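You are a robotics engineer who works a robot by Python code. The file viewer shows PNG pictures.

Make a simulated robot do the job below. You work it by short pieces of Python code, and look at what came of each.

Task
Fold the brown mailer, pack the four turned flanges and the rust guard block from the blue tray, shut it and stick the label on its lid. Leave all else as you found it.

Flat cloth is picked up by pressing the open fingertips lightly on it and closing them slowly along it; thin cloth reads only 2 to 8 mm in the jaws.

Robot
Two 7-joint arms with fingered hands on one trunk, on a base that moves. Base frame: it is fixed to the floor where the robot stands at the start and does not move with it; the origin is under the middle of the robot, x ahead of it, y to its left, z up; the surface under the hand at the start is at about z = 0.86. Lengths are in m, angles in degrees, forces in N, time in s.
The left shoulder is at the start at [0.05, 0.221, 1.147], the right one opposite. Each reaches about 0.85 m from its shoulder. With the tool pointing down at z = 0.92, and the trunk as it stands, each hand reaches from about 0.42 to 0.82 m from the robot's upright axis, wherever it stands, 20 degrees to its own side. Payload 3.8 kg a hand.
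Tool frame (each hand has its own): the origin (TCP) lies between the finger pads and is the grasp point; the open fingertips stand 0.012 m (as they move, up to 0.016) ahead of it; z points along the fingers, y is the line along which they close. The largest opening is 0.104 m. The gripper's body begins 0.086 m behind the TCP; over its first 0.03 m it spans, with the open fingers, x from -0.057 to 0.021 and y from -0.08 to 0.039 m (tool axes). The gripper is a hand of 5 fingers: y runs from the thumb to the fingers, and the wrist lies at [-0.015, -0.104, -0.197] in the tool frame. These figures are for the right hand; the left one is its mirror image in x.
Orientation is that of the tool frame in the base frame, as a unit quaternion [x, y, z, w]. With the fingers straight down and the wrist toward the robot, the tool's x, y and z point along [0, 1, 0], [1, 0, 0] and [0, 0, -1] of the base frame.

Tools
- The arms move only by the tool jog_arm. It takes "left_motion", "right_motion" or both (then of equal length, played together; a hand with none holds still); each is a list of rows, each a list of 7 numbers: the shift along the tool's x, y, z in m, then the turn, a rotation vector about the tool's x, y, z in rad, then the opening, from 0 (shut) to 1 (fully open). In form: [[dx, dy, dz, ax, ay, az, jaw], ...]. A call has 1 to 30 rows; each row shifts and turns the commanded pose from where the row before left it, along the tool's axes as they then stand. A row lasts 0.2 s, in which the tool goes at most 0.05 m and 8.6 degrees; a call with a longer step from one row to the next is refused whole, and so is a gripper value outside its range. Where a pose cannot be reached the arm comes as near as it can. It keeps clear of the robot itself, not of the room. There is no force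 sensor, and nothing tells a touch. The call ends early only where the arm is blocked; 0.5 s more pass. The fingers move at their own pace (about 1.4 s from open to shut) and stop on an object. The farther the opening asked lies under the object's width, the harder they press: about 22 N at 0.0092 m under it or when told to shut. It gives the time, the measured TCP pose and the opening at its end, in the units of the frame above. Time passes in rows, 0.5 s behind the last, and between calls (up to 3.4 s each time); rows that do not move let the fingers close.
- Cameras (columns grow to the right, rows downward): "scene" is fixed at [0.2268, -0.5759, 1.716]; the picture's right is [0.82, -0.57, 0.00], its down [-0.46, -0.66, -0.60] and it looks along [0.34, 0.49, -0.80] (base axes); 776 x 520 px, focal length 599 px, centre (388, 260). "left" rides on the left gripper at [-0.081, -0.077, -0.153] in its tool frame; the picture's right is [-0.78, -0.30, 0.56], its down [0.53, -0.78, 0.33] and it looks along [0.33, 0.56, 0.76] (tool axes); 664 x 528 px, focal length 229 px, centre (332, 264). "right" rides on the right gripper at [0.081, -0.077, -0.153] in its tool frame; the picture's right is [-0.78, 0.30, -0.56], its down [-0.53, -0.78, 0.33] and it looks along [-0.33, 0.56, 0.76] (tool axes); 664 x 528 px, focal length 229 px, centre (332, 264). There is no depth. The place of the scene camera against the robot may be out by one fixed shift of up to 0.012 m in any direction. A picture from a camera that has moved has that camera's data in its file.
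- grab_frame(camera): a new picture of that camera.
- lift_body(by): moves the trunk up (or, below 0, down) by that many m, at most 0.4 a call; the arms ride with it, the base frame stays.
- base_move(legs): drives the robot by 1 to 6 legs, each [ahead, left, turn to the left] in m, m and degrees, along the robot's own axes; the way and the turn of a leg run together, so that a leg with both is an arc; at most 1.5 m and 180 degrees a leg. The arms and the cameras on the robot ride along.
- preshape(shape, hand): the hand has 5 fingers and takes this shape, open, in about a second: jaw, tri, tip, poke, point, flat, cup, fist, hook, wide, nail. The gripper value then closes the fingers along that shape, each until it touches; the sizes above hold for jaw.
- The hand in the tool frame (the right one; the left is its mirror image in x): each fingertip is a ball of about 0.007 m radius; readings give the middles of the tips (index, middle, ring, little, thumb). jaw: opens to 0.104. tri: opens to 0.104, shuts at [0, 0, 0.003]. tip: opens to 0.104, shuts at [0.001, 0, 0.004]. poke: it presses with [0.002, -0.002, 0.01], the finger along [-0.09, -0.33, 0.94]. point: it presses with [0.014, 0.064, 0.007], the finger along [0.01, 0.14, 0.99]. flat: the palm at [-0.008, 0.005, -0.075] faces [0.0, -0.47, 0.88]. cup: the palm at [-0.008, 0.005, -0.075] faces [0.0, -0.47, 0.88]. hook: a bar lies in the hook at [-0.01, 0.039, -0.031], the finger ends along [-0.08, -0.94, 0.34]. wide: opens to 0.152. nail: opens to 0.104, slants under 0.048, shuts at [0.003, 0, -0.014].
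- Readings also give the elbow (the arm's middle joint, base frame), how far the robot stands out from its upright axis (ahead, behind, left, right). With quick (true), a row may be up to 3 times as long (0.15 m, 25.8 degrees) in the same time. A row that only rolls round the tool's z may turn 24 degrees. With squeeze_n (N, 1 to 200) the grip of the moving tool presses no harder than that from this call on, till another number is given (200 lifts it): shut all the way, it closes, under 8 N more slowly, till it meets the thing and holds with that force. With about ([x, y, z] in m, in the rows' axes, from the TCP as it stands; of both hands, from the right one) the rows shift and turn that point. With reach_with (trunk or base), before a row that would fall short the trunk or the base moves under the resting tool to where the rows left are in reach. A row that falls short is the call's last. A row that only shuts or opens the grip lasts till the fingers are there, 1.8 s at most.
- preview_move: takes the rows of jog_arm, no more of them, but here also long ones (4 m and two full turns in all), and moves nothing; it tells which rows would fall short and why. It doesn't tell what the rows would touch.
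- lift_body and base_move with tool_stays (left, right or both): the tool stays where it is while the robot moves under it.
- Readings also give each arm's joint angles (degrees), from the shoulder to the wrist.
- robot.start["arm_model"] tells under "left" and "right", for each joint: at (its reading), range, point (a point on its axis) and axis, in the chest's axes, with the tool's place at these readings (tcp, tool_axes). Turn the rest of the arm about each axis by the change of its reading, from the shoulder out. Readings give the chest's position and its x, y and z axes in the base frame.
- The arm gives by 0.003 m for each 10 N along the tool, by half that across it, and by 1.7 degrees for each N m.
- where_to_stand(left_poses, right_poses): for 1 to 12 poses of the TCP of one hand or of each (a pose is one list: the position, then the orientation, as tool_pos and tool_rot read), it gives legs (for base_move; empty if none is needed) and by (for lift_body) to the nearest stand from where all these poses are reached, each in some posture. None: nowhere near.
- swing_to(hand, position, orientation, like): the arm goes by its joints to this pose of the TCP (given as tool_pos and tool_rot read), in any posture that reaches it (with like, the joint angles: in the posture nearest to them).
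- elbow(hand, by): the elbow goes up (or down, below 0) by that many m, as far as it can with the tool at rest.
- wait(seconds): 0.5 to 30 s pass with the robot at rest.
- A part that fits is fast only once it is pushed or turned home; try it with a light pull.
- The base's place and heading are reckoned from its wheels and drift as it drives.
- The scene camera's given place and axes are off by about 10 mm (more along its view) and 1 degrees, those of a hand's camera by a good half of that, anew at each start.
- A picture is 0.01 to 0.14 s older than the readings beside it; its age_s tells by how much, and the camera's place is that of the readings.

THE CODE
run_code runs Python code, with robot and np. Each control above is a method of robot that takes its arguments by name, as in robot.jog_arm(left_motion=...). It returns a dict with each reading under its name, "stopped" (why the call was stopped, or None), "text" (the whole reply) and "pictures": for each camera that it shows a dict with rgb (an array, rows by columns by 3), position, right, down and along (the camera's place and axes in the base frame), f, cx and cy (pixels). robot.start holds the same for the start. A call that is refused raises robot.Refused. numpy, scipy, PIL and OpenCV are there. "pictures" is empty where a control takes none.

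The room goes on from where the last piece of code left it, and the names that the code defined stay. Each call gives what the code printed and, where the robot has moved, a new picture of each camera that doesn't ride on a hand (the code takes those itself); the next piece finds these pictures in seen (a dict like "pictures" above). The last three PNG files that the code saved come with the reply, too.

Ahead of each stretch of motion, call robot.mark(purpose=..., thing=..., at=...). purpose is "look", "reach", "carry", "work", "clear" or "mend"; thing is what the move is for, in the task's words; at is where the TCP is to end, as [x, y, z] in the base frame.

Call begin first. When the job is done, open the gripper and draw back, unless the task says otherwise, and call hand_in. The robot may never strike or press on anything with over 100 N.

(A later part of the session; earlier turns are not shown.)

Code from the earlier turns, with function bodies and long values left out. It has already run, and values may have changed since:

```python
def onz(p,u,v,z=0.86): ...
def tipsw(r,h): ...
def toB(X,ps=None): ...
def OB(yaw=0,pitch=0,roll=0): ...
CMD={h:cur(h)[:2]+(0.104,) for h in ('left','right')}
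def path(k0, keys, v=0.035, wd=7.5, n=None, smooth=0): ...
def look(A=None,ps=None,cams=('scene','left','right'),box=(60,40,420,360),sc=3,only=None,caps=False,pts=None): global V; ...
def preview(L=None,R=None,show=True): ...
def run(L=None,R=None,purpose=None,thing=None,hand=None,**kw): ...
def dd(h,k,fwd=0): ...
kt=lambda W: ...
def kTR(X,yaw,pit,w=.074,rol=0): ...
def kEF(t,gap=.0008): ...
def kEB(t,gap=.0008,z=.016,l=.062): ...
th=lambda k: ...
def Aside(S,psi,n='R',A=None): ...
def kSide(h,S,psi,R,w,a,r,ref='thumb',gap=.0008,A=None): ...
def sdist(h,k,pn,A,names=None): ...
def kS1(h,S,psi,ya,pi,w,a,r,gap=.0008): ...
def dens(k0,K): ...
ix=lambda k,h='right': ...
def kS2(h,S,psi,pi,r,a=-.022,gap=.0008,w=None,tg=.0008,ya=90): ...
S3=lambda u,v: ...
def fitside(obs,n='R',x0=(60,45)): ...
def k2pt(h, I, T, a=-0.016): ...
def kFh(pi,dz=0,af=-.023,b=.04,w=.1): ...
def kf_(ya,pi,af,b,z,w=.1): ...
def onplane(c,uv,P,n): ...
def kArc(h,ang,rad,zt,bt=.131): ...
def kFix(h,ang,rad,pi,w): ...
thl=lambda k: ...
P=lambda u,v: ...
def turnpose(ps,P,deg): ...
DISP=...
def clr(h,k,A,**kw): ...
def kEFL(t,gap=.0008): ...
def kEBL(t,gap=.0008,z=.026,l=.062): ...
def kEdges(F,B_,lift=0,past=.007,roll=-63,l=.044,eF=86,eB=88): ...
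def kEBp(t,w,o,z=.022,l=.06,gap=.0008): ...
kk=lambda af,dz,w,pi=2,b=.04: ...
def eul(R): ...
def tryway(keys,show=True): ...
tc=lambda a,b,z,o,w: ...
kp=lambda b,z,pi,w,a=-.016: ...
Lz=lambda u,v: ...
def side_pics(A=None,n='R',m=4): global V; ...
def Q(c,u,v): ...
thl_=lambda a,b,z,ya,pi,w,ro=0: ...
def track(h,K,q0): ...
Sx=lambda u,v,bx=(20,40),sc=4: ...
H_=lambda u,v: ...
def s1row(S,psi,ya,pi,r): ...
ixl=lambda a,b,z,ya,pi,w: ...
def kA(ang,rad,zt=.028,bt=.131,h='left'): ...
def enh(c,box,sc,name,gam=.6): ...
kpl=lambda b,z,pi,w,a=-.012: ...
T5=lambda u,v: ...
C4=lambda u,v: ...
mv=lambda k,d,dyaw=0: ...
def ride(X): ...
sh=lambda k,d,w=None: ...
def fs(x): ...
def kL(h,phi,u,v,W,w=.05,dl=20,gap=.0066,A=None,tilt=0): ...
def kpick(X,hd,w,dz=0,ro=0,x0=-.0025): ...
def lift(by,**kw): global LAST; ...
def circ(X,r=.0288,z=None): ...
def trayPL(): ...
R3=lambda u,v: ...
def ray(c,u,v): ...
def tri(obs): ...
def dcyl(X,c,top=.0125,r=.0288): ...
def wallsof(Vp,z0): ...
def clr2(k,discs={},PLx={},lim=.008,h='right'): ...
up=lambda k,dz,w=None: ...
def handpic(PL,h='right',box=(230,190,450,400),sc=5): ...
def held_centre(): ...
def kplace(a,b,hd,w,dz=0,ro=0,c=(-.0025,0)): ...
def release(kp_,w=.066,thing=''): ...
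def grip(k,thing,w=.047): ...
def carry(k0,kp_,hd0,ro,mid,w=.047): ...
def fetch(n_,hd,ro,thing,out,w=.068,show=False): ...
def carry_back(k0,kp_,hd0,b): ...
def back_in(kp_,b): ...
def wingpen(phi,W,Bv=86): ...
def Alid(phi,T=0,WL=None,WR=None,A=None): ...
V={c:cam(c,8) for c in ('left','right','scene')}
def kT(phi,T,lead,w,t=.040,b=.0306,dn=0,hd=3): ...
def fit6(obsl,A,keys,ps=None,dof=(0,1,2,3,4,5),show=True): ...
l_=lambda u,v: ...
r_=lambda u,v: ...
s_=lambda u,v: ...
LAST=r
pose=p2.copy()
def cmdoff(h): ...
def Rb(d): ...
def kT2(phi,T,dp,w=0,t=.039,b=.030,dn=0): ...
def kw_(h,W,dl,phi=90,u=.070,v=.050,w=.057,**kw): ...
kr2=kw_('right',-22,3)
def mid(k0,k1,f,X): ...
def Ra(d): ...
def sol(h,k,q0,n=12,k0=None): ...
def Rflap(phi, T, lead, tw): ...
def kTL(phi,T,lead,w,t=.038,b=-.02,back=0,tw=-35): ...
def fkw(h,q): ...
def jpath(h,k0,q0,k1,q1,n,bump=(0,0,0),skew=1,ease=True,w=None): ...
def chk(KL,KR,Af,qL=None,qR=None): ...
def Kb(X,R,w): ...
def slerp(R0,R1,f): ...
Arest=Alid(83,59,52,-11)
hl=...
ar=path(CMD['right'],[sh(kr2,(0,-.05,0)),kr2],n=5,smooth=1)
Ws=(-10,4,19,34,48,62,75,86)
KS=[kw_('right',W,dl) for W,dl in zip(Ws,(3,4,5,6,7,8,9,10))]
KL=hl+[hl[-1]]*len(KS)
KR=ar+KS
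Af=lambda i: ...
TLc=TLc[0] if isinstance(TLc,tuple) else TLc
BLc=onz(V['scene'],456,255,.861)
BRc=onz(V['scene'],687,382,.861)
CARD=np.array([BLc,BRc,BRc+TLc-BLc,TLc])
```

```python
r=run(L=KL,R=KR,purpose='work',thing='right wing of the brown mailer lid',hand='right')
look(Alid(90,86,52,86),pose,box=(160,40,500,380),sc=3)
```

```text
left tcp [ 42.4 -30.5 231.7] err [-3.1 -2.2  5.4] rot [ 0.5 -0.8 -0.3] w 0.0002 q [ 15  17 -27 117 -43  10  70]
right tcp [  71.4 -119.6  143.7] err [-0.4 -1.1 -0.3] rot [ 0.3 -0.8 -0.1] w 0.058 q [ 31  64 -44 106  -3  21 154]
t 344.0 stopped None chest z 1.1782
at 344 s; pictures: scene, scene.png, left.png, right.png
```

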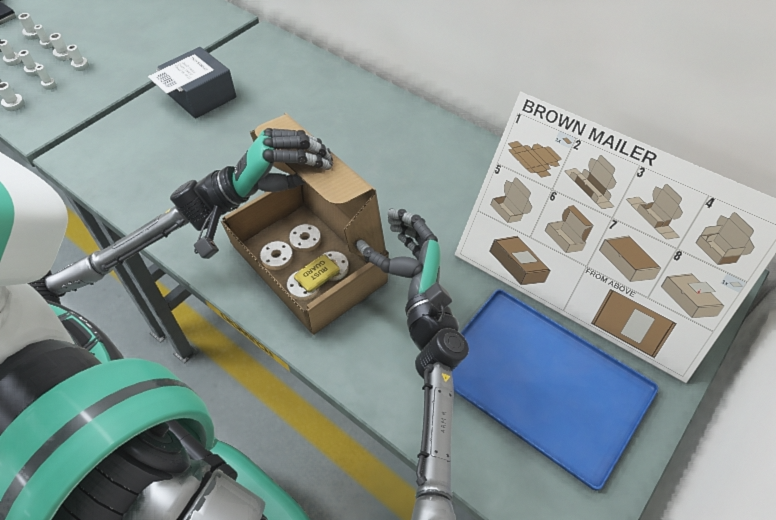

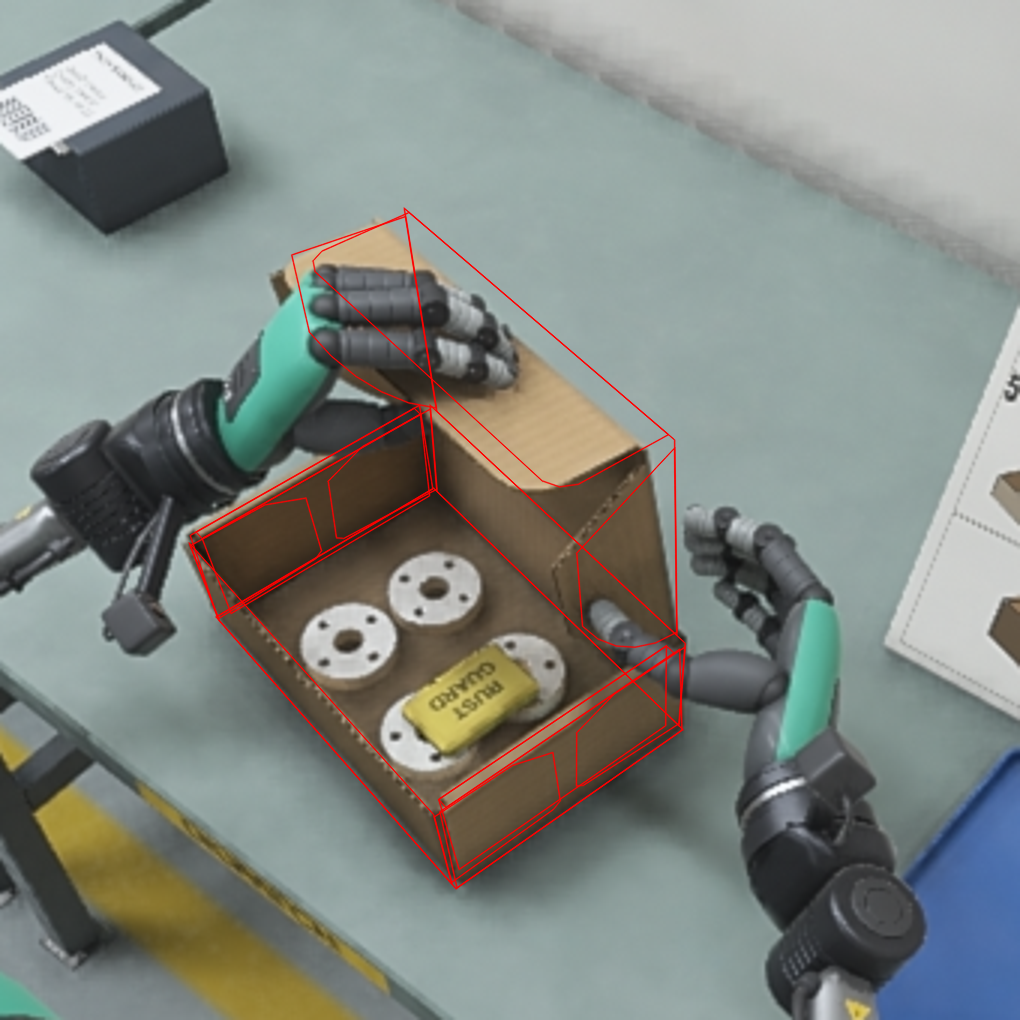

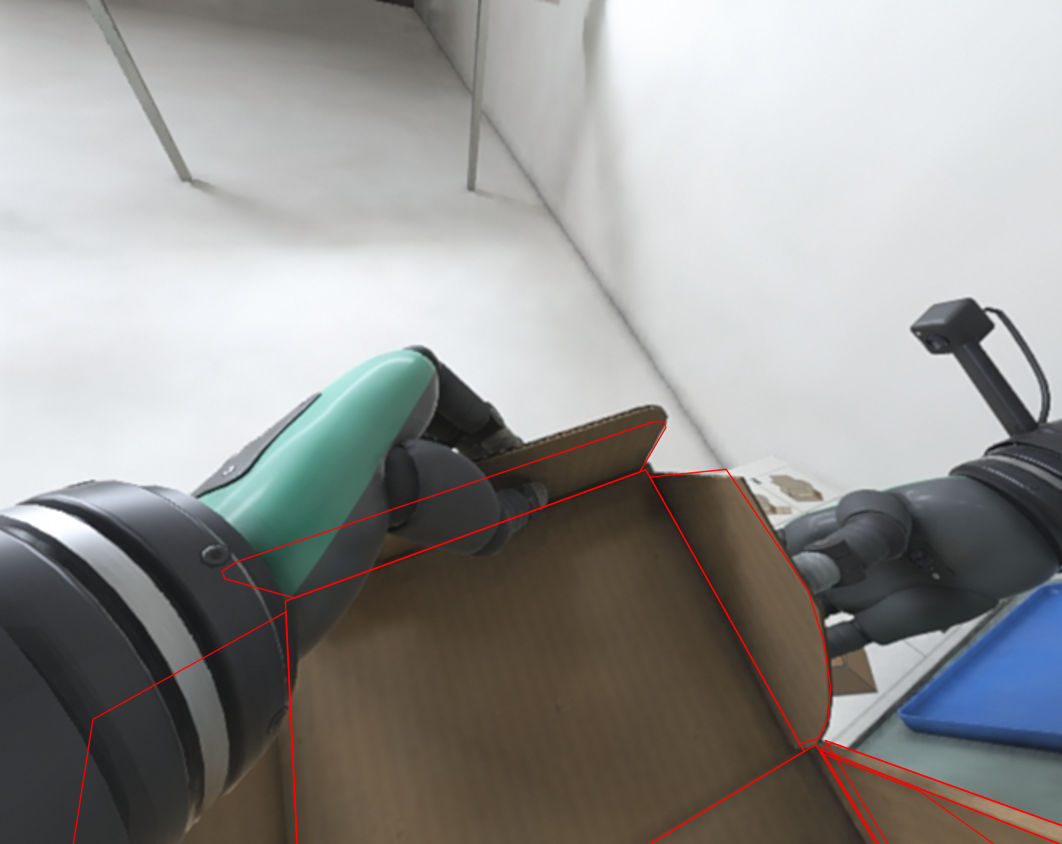

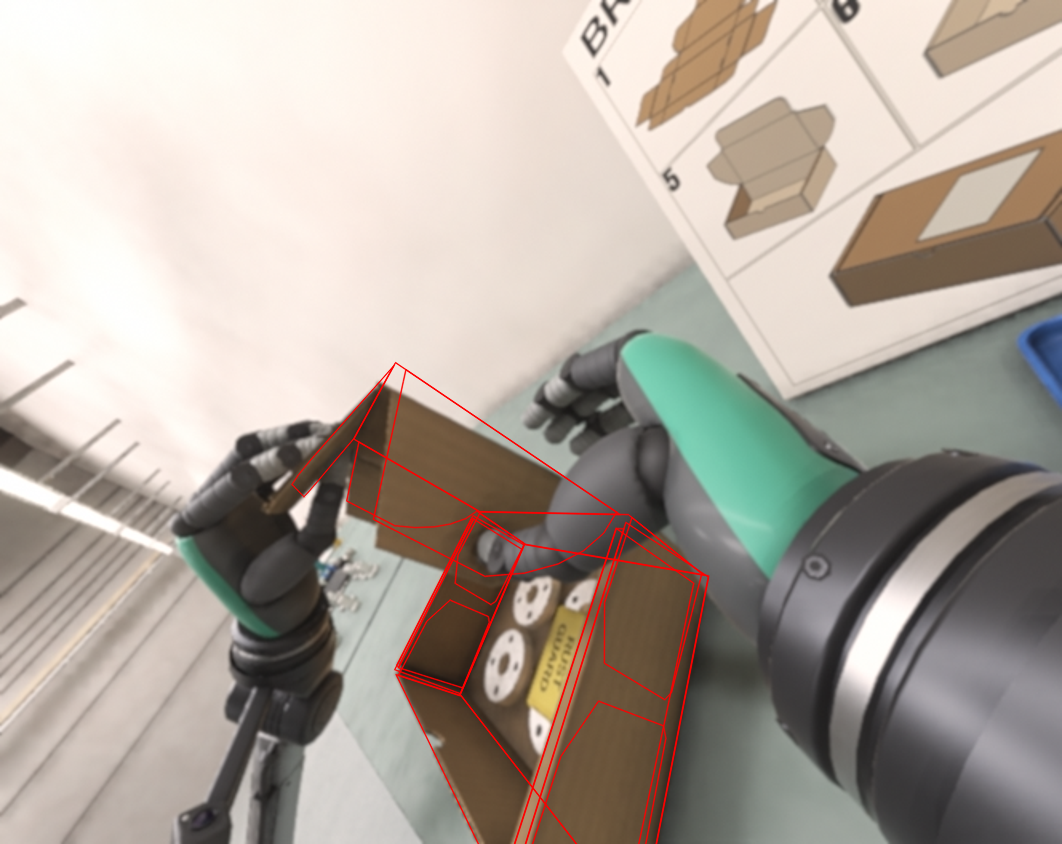

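```python
Arest=Alid(83,59,52,50)
def kC(h,phi,W,dl=21,u=.095,v=.052,w=.050): return kL(h,phi,u,v,W,w=w,dl=dl)[0]
rel=[kTL(83,59,-6,0,t=.028,b=-.03),kTL(83,59,-3,.02,t=.030,b=-.03),kTL(83,59,0,.034,t=.038,b=-.03,back=.012),kTL(83,59,0,.04,b=-.03,back=.036),kTL(83,59,0,.04,b=-.03,back=.054)]
kl2=kC('left',83,40,dl=16)
lb=path(rel[-1],[Kb((-15,65,285),OB(-68,68,0),.045),Kb((0,170,275),slerp(kl2[1],OB(-85,65),.8),.05),Kb((70,200,195),slerp(kl2[1],OB(-85,65),.25),.05),kl2],v=.04,wd=8,smooth=2)
KL=[CMD['left']]+rel+lb
rr=[kL('right',86,.07,.048,70,w=.057,dl=10)[0],kL('right',85,.07,.047,53,w=.057,dl=10)[0],kL('right',83,.08,.05,41,w=.054,dl=13)[0],kC('right',83,40,dl=16)]
KR=rr+[rr[-1]]*(len(KL)-len(rr))
chk(KL,KR,Arest); preview(L=KL,R=KR)
for phi in (83,70,55,42):
    for h,qq in (('left',[60,48,-65,74,-14,52,168]),('right',[31,64,-44,106,-3,21,154])):
        k=kC(h,phi,92); A=Alid(phi,59,92,92); print(h,phi,np.round(toB(k[0])*1000),round(dd(h,k),3),clr(h,k,A,q=np.array(qq,float)))
```

```text
0 L[46, -28, 226] 0.38 q[15, 17, -27, 116, -41, 10, 68] LID:ring3,1 T:palm,-13 | R[73, -131, 143] 0.43 q[39, 68, -54, 104, 12, 25, 139] WR:thumb3,-7
1 L[40, -28, 240] 0.33 q[42, 43, -49, 127, -15, -25, 81] LID:ring3,9 T:thumb1,-3 | R[81, -142, 144] 0.44 q[47, 69, -63, 102, 19, 28, 134] WR:thumb3,-1
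2 L[38, -28, 241] 0.33 q[36, 40, -45, 127, -20, -22, 81] T:palm,3 | R[82, -149, 154] 0.45 q[56, 71, -72, 100, 20, 33, 134] WR:thumb3,7
3 L[22, -21, 248] 0.32 q[29, 39, -40, 130, -24, -21, 81]  | R[77, -150, 169] 0.45 q[65, 72, -80, 99, 19, 35, 138] WR:thumb3,9
4 L[4, -8, 256] 0.29 q[26, 43, -37, 135, -22, -21, 81]  | R[77, -150, 169] 0.45 q[69, 72, -84, 99, 21, 36, 136] WR:thumb3,9
5 L[-10, 3, 262] 0.28 q[23, 46, -34, 138, -20, -21, 80]  | R[77, -150, 169] 0.45 q[71, 72, -87, 99, 22, 36, 135] WR:thumb3,9
6 L[-11, 15, 267] 0.30 q[25, 52, -31, 134, -14, -8, 81]  | R[77, -150, 169] 0.45 q[73, 72, -89, 99, 23, 36, 134] WR:thumb3,9
7 L[-12, 28, 271] 0.32 q[29, 57, -30, 130, -9, 4, 82]  | R[77, -150, 169] 0.45 q[74, 72, -90, 99, 24, 36, 134] WR:thumb3,9
8 L[-13, 42, 276] 0.35 q[35, 61, -33, 124, -6, 17, 84]  | R[77, -150, 169] 0.45 q[75, 72, -91, 99, 25, 36, 133] WR:thumb3,9
9 L[-13, 58, 280] 0.38 q[43, 63, -38, 116, -6, 30, 87]  | R[77, -150, 169] 0.45 q[75, 72, -91, 99, 25, 36, 133] WR:thumb3,9
10 L[-12, 82, 282] 0.42 q[50, 63, -44, 107, -6, 43, 92]  | R[77, -150, 169] 0.45 q[75, 72, -92, 99, 25, 36, 133] WR:thumb3,9
11 L[-8, 114, 280] 0.46 q[57, 61, -48, 97, -6, 56, 98]  | R[77, -150, 169] 0.45 q[75, 72, -92, 99, 25, 36, 133] WR:thumb3,9
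12 L[-1, 143, 275] 0.49 q[63, 59, -53, 87, -6, 66, 105]  | R[77, -150, 169] 0.45 q[76, 72, -92, 99, 25, 36, 133] WR:thumb3,9
13 L[8, 163, 265] 0.52 q[67, 57, -58, 79, -5, 71, 111]  | R[77, -150, 169] 0.45 q[76, 72, -92, 99, 25, 36, 133] WR:thumb3,9
14 L[19, 175, 253] 0.54 q[70, 55, -63, 73, -3, 74, 116]  | R[77, -150, 169] 0.45 q[76, 72, -92, 99, 25, 36, 133] WR:thumb3,9
15 L[31, 183, 240] 0.55 q[73, 53, -68, 67, -2, 76, 121]  | R[77, -150, 169] 0.45 q[76, 72, -92, 99, 25, 36, 133] WR:thumb3,9
16 L[42, 188, 226] 0.56 q[75, 51, -74, 62, 0, 77, 126]  | R[77, -150, 169] 0.45 q[76, 72, -92, 99, 25, 36, 133] WR:thumb3,9
17 L[53, 190, 213] 0.57 q[77, 49, -79, 58, 2, 77, 131]  | R[77, -150, 169] 0.45 q[76, 72, -92, 99, 25, 36, 133] WR:thumb3,9
18 L[63, 190, 201] 0.58 q[79, 47, -84, 55, 5, 77, 136]  | R[77, -150, 169] 0.45 q[76, 72, -92, 99, 25, 36, 133] WR:thumb3,9
19 L[70, 183, 189] 0.58 q[80, 46, -89, 54, 7, 75, 141]  | R[77, -150, 169] 0.45 q[76, 72, -92, 99, 25, 36, 133] WR:thumb3,9
20 L[75, 169, 178] 0.58 q[82, 45, -94, 56, 10, 72, 146]  | R[77, -150, 169] 0.45 q[76, 72, -92, 99, 25, 36, 133] WR:thumb3,9
21 L[77, 150, 169] 0.57 q[84, 45, -99, 59, 13, 68, 151] WL:thumb3,10 | R[77, -150, 169] 0.45 q[76, 72, -92, 99, 25, 36, 133] WR:thumb3,9
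preview(22 rows): every row is in reach
left 83 [ 53. 108. 166.] 0.55 q[73, 46, -81, 67, -3, 65, 158] LID:middle3,0 WL:thumb3,0
right 83 [  53. -108.  166.] 0.438 q[54, 67, -66, 102, 4, 33, 147] LID:middle3,0 WR:thumb3,0
left 70 [ 33. 108. 156.] 0.541 q[65, 47, -72, 70, -6, 66, 145] LID:index3,0 WL:thumb3,0
right 70 [  33. -108.  156.] 0.43 q[39, 65, -52, 104, 0, 34, 135] LID:index3,0 WR:thumb3,0
left 55 [ 14. 108. 139.] 0.537 q[57, 47, -63, 72, -9, 69, 131] LID:index3,0 WL:thumb3,0
right 55 [  14. -108.  139.] 0.428 q[27, 61, -40, 104, -5, 38, 121] LID:index3,0 WR:thumb3,0
left 42 [  1. 108. 121.] 0.54 q[52, 45, -57, 71, -12, 73, 118] LID:middle3,0 WL:thumb3,0
right 42 [   1. -108.  121.] 0.432 q[20, 56, -33, 103, -10, 43, 110] LID:middle3,0 WR:thumb3,0
at 344 s; pictures: scene
```

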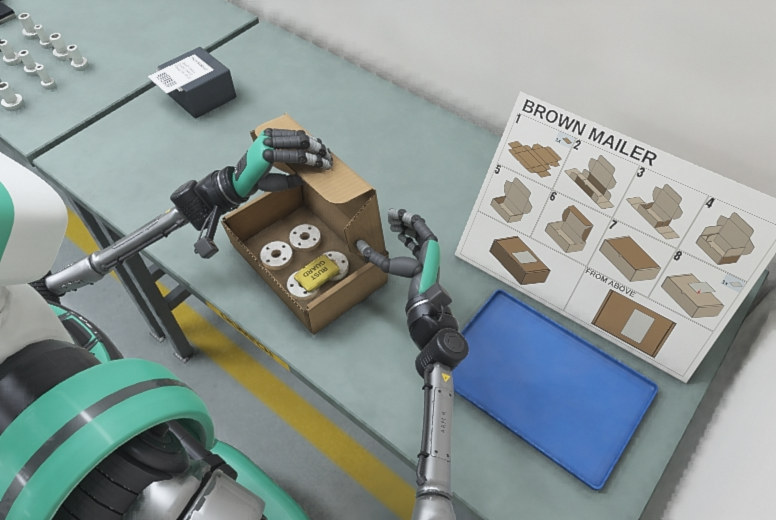

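```python
r=run(L=KL,R=KR,purpose='reach',thing='both wings of the brown mailer lid',hand='left')
look(Arest,pose,box=(160,40,500,380),sc=3)
```

```text
Traceback (most recent call last):
  File "code249", line 1, in <module>
    r=run(L=KL,R=KR,purpose='reach',thing='both wings of the brown mailer lid',hand='left')
  File "code24", line 12, in run
    return go(L,R,**kw)
  File "code17", line 10, in go
    LAST=robot.jog_arm(**a)
Refused: row 2 steps farther than a row can; nothing moved
at 344 s; pictures: scene
```

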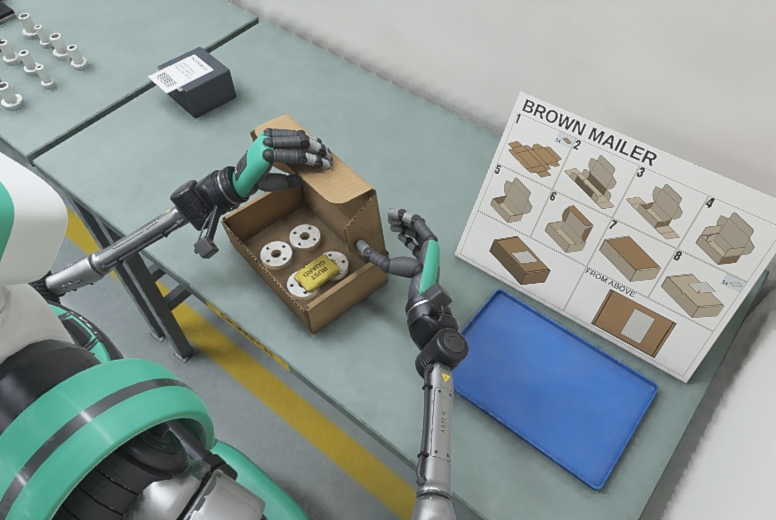

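```python
KL=dens(CMD['left'],KL[1:]); KR=dens(CMD['right'],rr); print(len(KL),len(KR)); KR=KR+[KR[-1]]*(len(KL)-len(KR))
r=run(L=KL,R=KR,purpose='reach',thing='both wings of the brown mailer lid',hand='left')
look(Arest,pose,box=(160,40,500,380),sc=3)
```

```text
23 4
left tcp [ 77.  150.2 169. ] err [-0.2  0.4  0.4] rot [-0.2  0.2 -0.2] w 0.0493 q [ 63  42 -58  60 -20  68 167]
right tcp [  77.  -148.5  168. ] err [-0.2  1.3 -0.6] rot [ 0.4 -0.5  0.1] w 0.048 q [ 36  66 -44 100  -6  34 155]
t 349.0 stopped None chest z 1.1766
at 349 s; pictures: scene, scene.png, left.png, right.png
```

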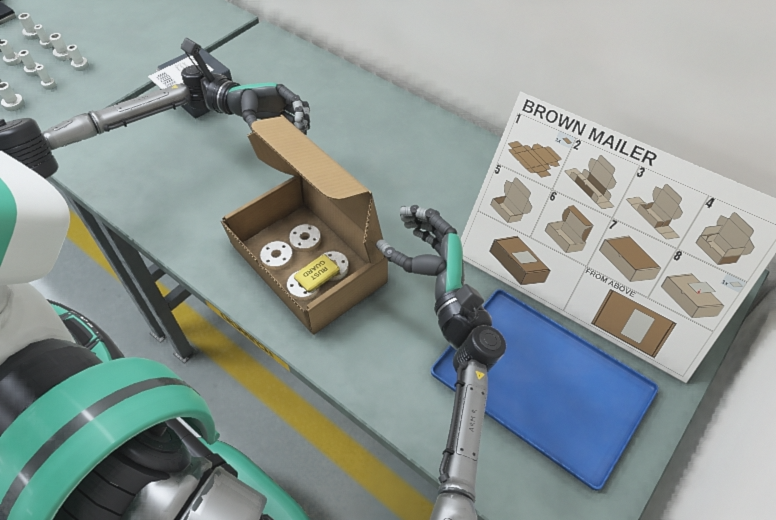

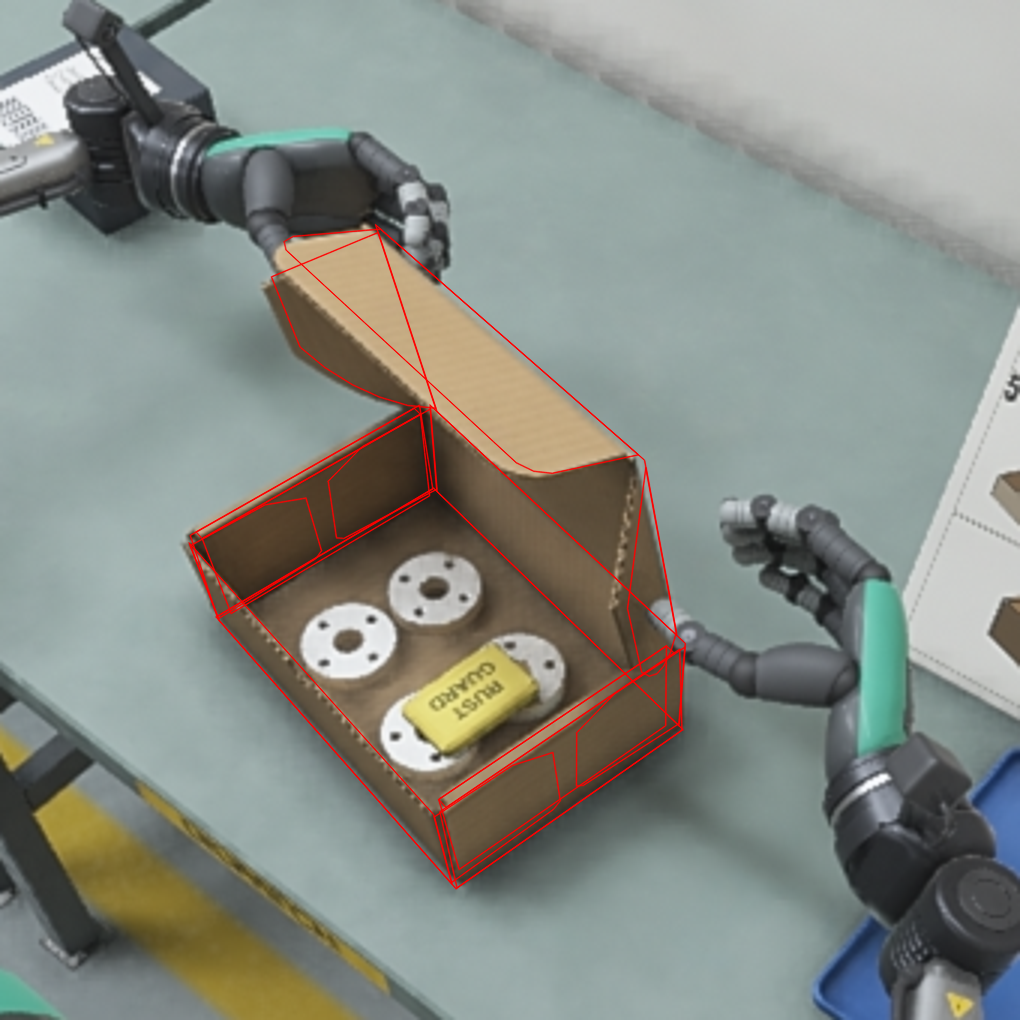

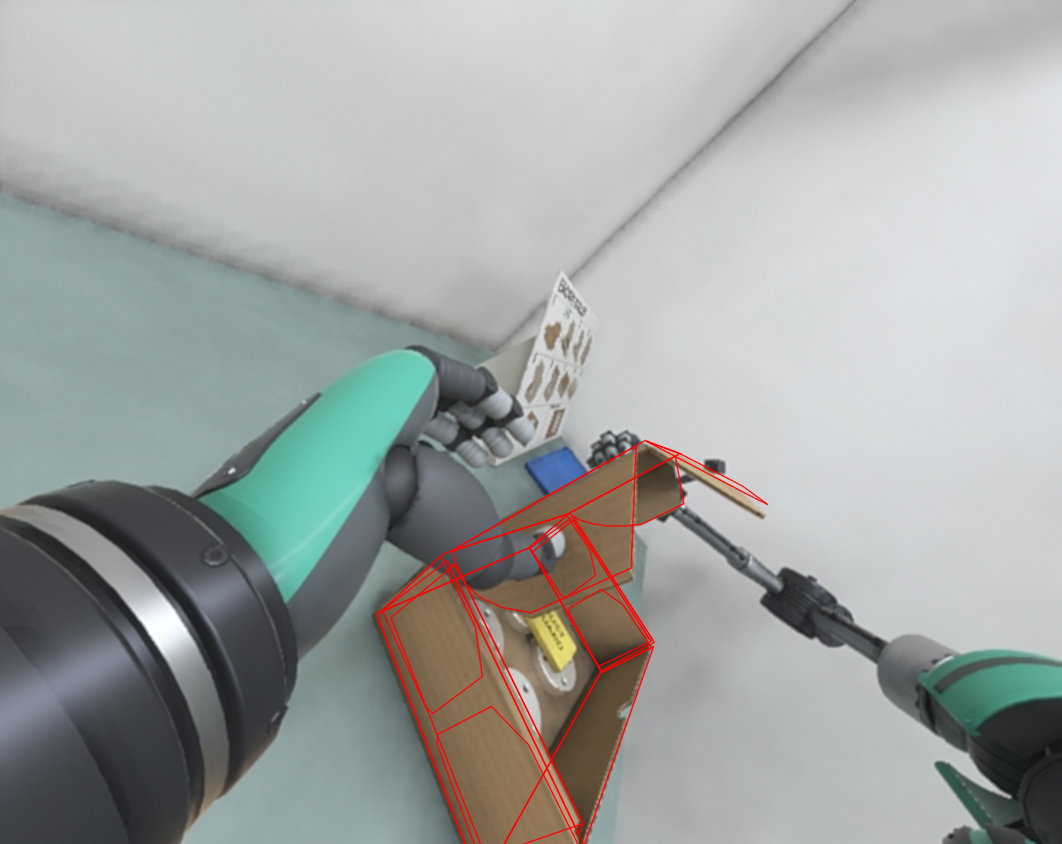

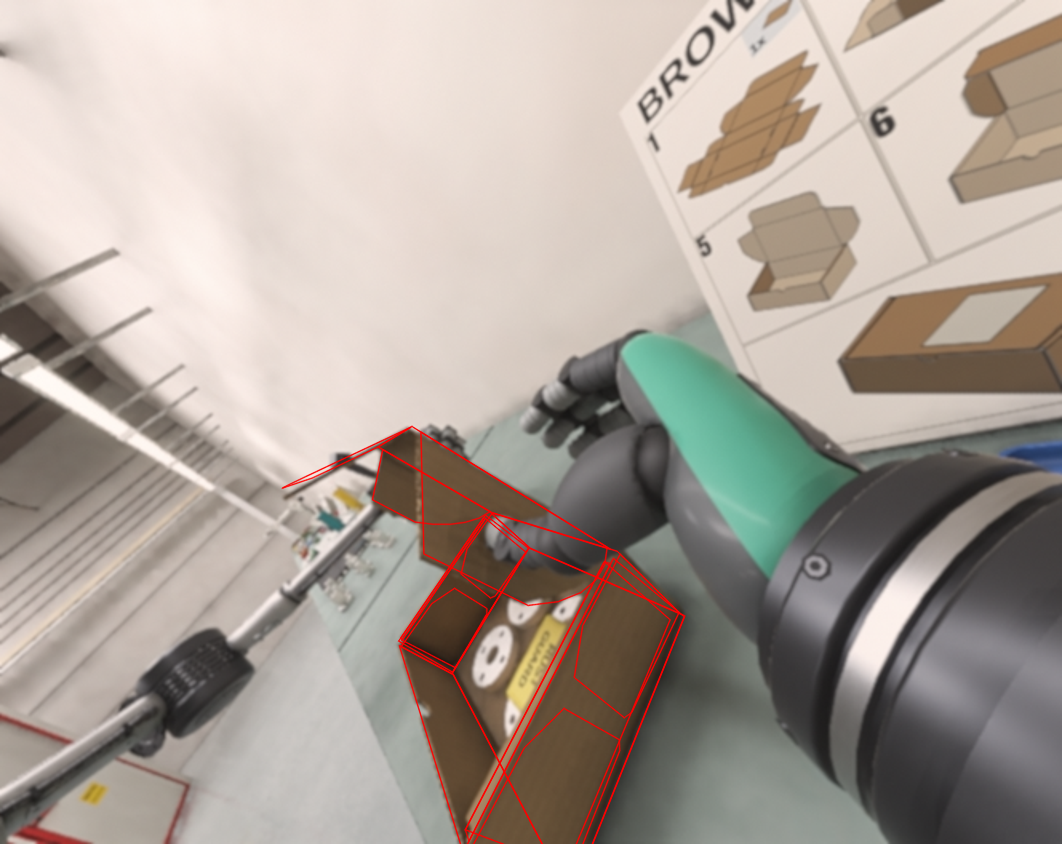

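```python
seq=[(82,54,17),(82,67,18),(82,78,19),(81.5,87,20),(80,92,21)]
KL=[kC('left',p,W,dl=dl) for p,W,dl in seq]; KR=[kC('right',p,W,dl=dl) for p,W,dl in seq]
r=run(L=dens(CMD['left'],KL),R=dens(CMD['right'],KR),purpose='work',thing='both wings of the brown mailer lid',hand='left')
look(Alid(80,62,92,92),pose,box=(200,80,460,350),sc=4)
```

```text
left tcp [ 48.9 106.9 164. ] err [ 0.8 -0.9  0.2] rot [-0.1  0.2  0.2] w 0.0504 q [ 60  44 -58  69 -20  66 164]
right tcp [  49.  -106.5  163.7] err [ 1.   1.2 -0.1] rot [-0.  -0.6  0.1] w 0.0501 q [ 38  63 -47 102 -10  34 154]
t 350.6 stopped None chest z 1.1766
at 351 s; pictures: scene, scene.png, left.png, right.png
```

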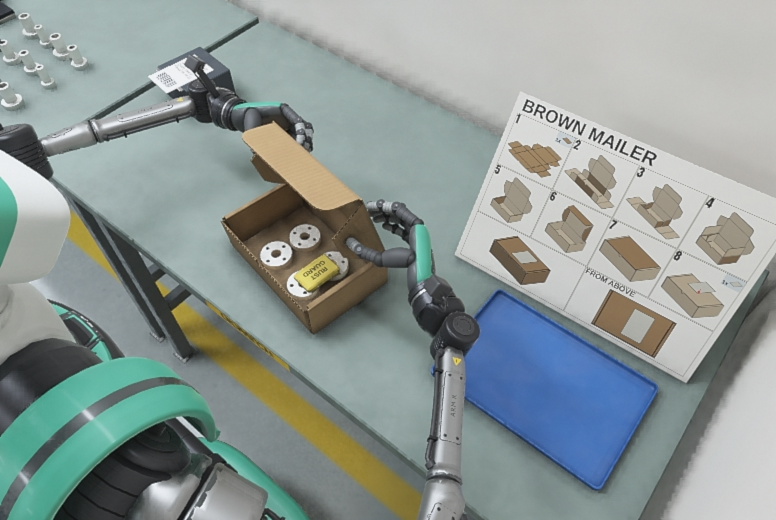

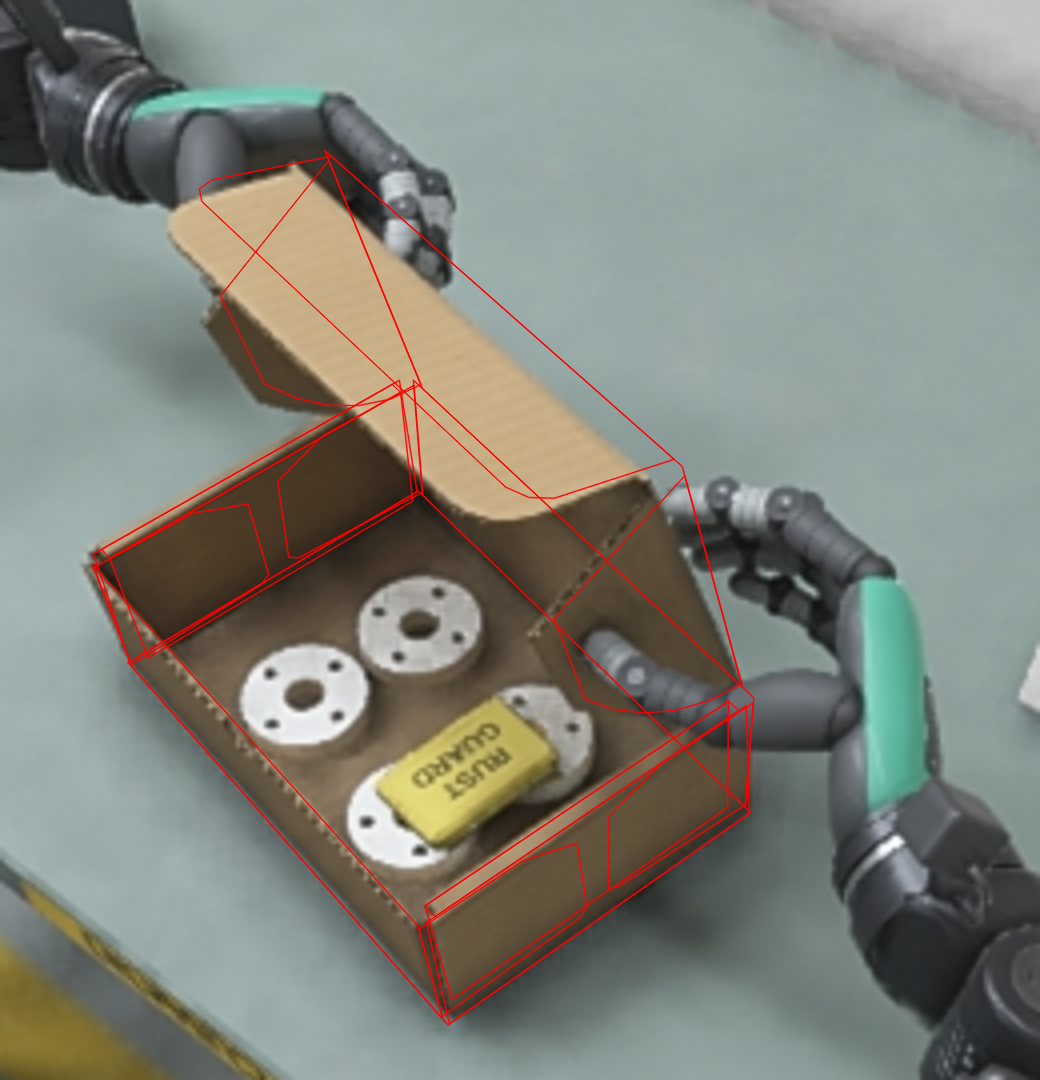

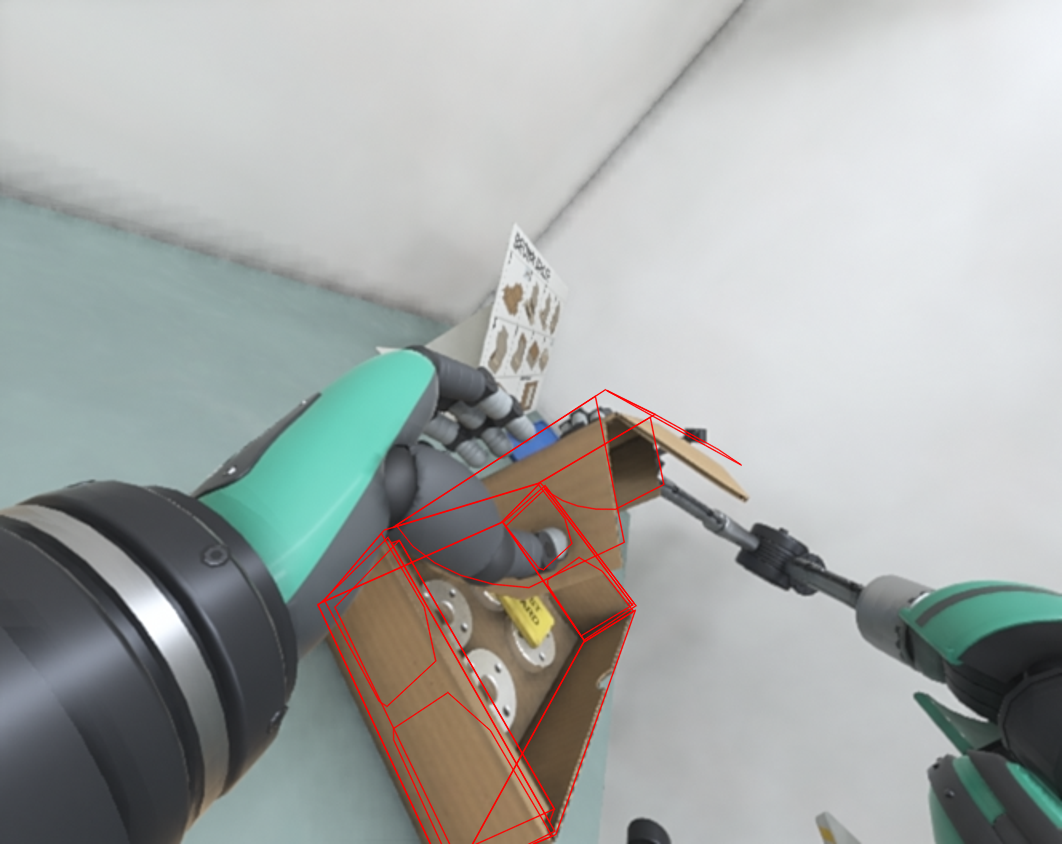

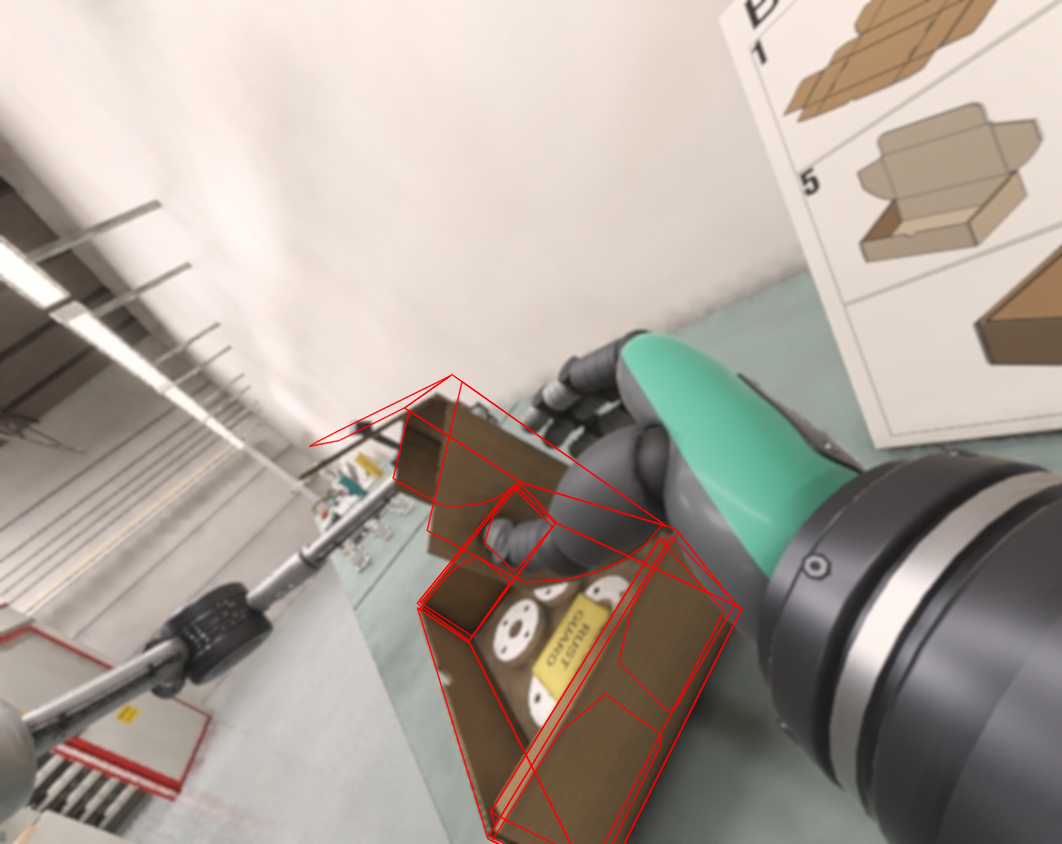

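```python
enh('left',(260,230,480,400),5,'l.png',gam=.7)
enh('right',(170,220,440,400),4,'r.png',gam=.6)
enh('scene',(220,110,400,290),6,'s.png',gam=.7)
```

```text
at 351 s; pictures: l.png, r.png, s.png
```

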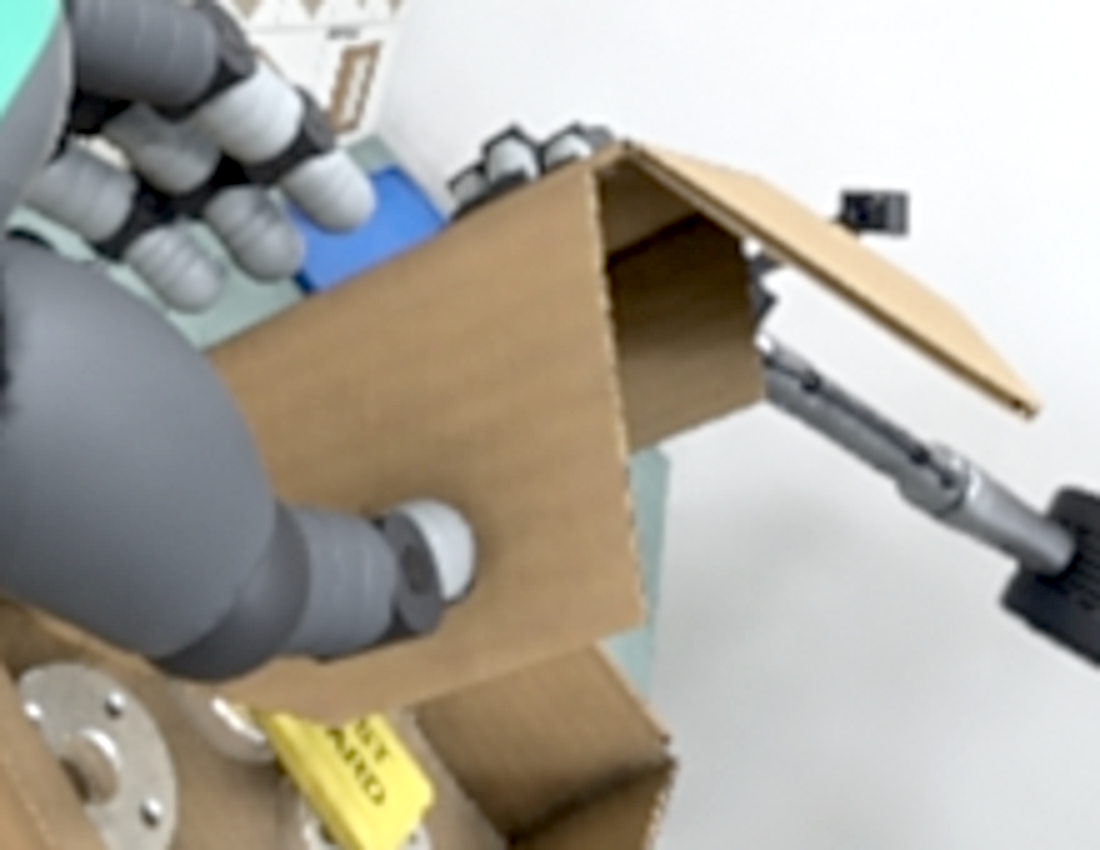

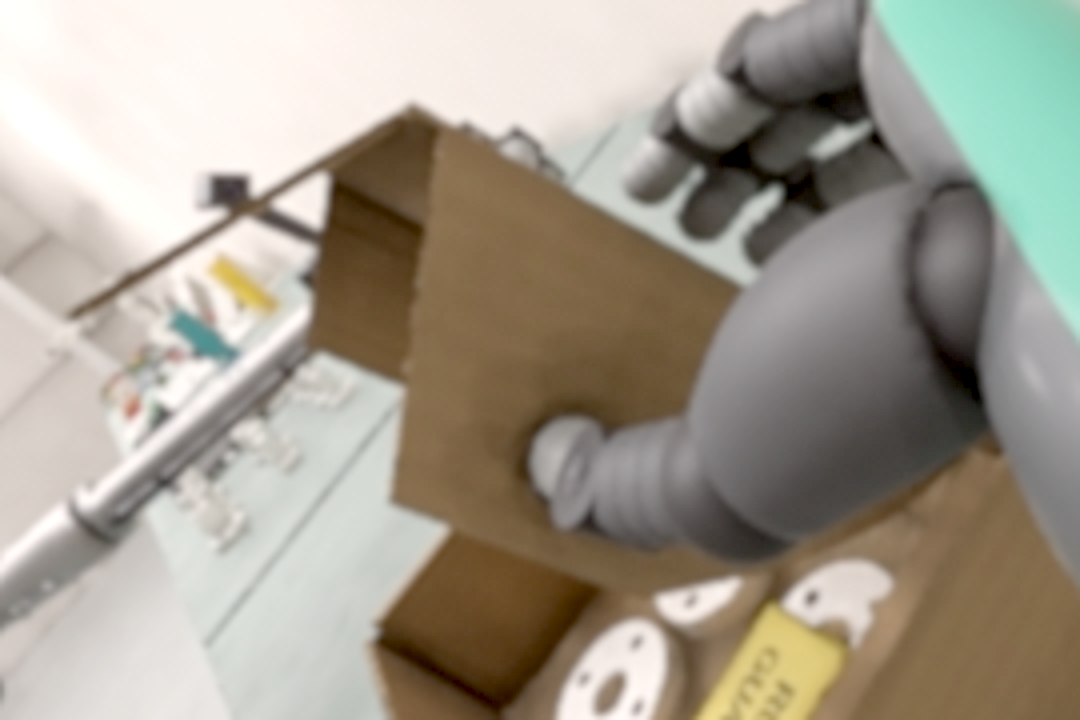

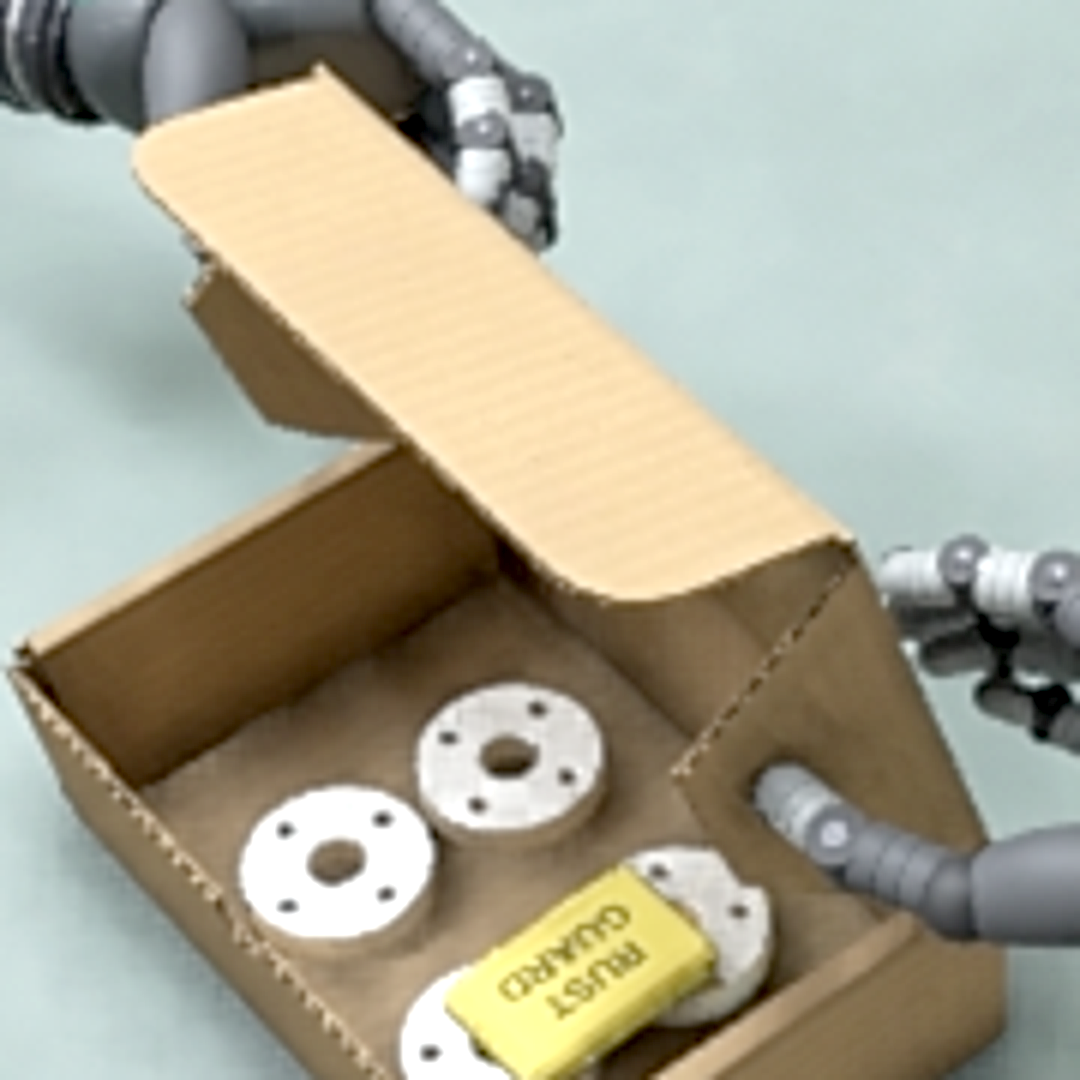

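```python
ob=[('left','wAL',Q('left',643,625)),('left','lFL',Q('left',628,143)),('left','wAR',Q('left',766,400)),('left','fTopR',Q('left',675,760)),
('right','wAR',Q('right',393,497)),('right','lFR',Q('right',413,104)),('right','wAL',Q('right',308,345)),('right','fTopL',Q('right',372,645)),
('scene','lFL',Q('scene',320,65)),('scene','lFR',Q('scene',853,542)),('scene','wAL',Q('scene',186,303)),('scene','wBL',Q('scene',268,420)),('scene','wAR',Q('scene',675,775)),('scene','fTopL',Q('scene',10,668)),('scene','bBR',Q('scene',1003,1028))]
A1,p1=fit6(ob,Alid(75,62,92,92),['LID','WL','WR'],dof=(0,1,5))
for h in ('left','right'): print(h,np.round(toB(tipsw(LAST,h))*1000,1).tolist())
```

```text
{'LID': 19.2, 'WL': 94.7, 'WR': 93.6} phi 74.8 d [1.8 3.2 0.  0.  0.  0.5] res [ 0.8  0.1 -0.2 -0.   0.3 -0.2  0.7 -1.5 -0.7  0.2  1.1  1.9 -1.4  0.2 -1.9 -2.4  0.1  0.6  0.8  0.   0.4 -0.4  0.2 -0.3  0.5 -0.5  1.  -1.5 -0.5 -1.1]
left [[76.2, 91.7, 174.8], [79.5, 91.3, 157.6], [83.3, 95.3, 142.0], [91.1, 105.4, 129.0], [18.3, 115.6, 159.3]]
right [[76.5, -91.9, 174.6], [78.4, -91.6, 159.0], [84.0, -94.3, 143.2], [93.3, -105.7, 127.7], [16.4, -116.5, 157.9]]
at 351 s; pictures: none, as the robot has not moved
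```

```python
ph=(75,68,61,54,48,44)
KL=[kC('left',p,91.5) for p in ph]; KR=[kC('right',p,91.5) for p in ph]
r=run(L=dens(CMD['left'],KL),R=dens(CMD['right'],KR),purpose='work',thing='lid of the brown mailer',hand='left')
look(Alid(43,62,92,92),pose,box=(200,80,460,350),sc=4)
```

```text
left tcp [  1.2 109.5 125. ] err [-1.4  1.2  0.5] rot [ 0.  -0.1  0.2] w 0.0506 q [ 47  43 -48  72 -19  73 124]
right tcp [   3.2 -108.5  123.9] err [ 0.7 -0.3 -0.6] rot [ 0.5 -0.7 -0.1] w 0.0498 q [ 18  56 -31 103 -12  43 112]
t 352.3 stopped None chest z 1.1797
at 352 s; pictures: scene, scene.png, left.png, right.png
```

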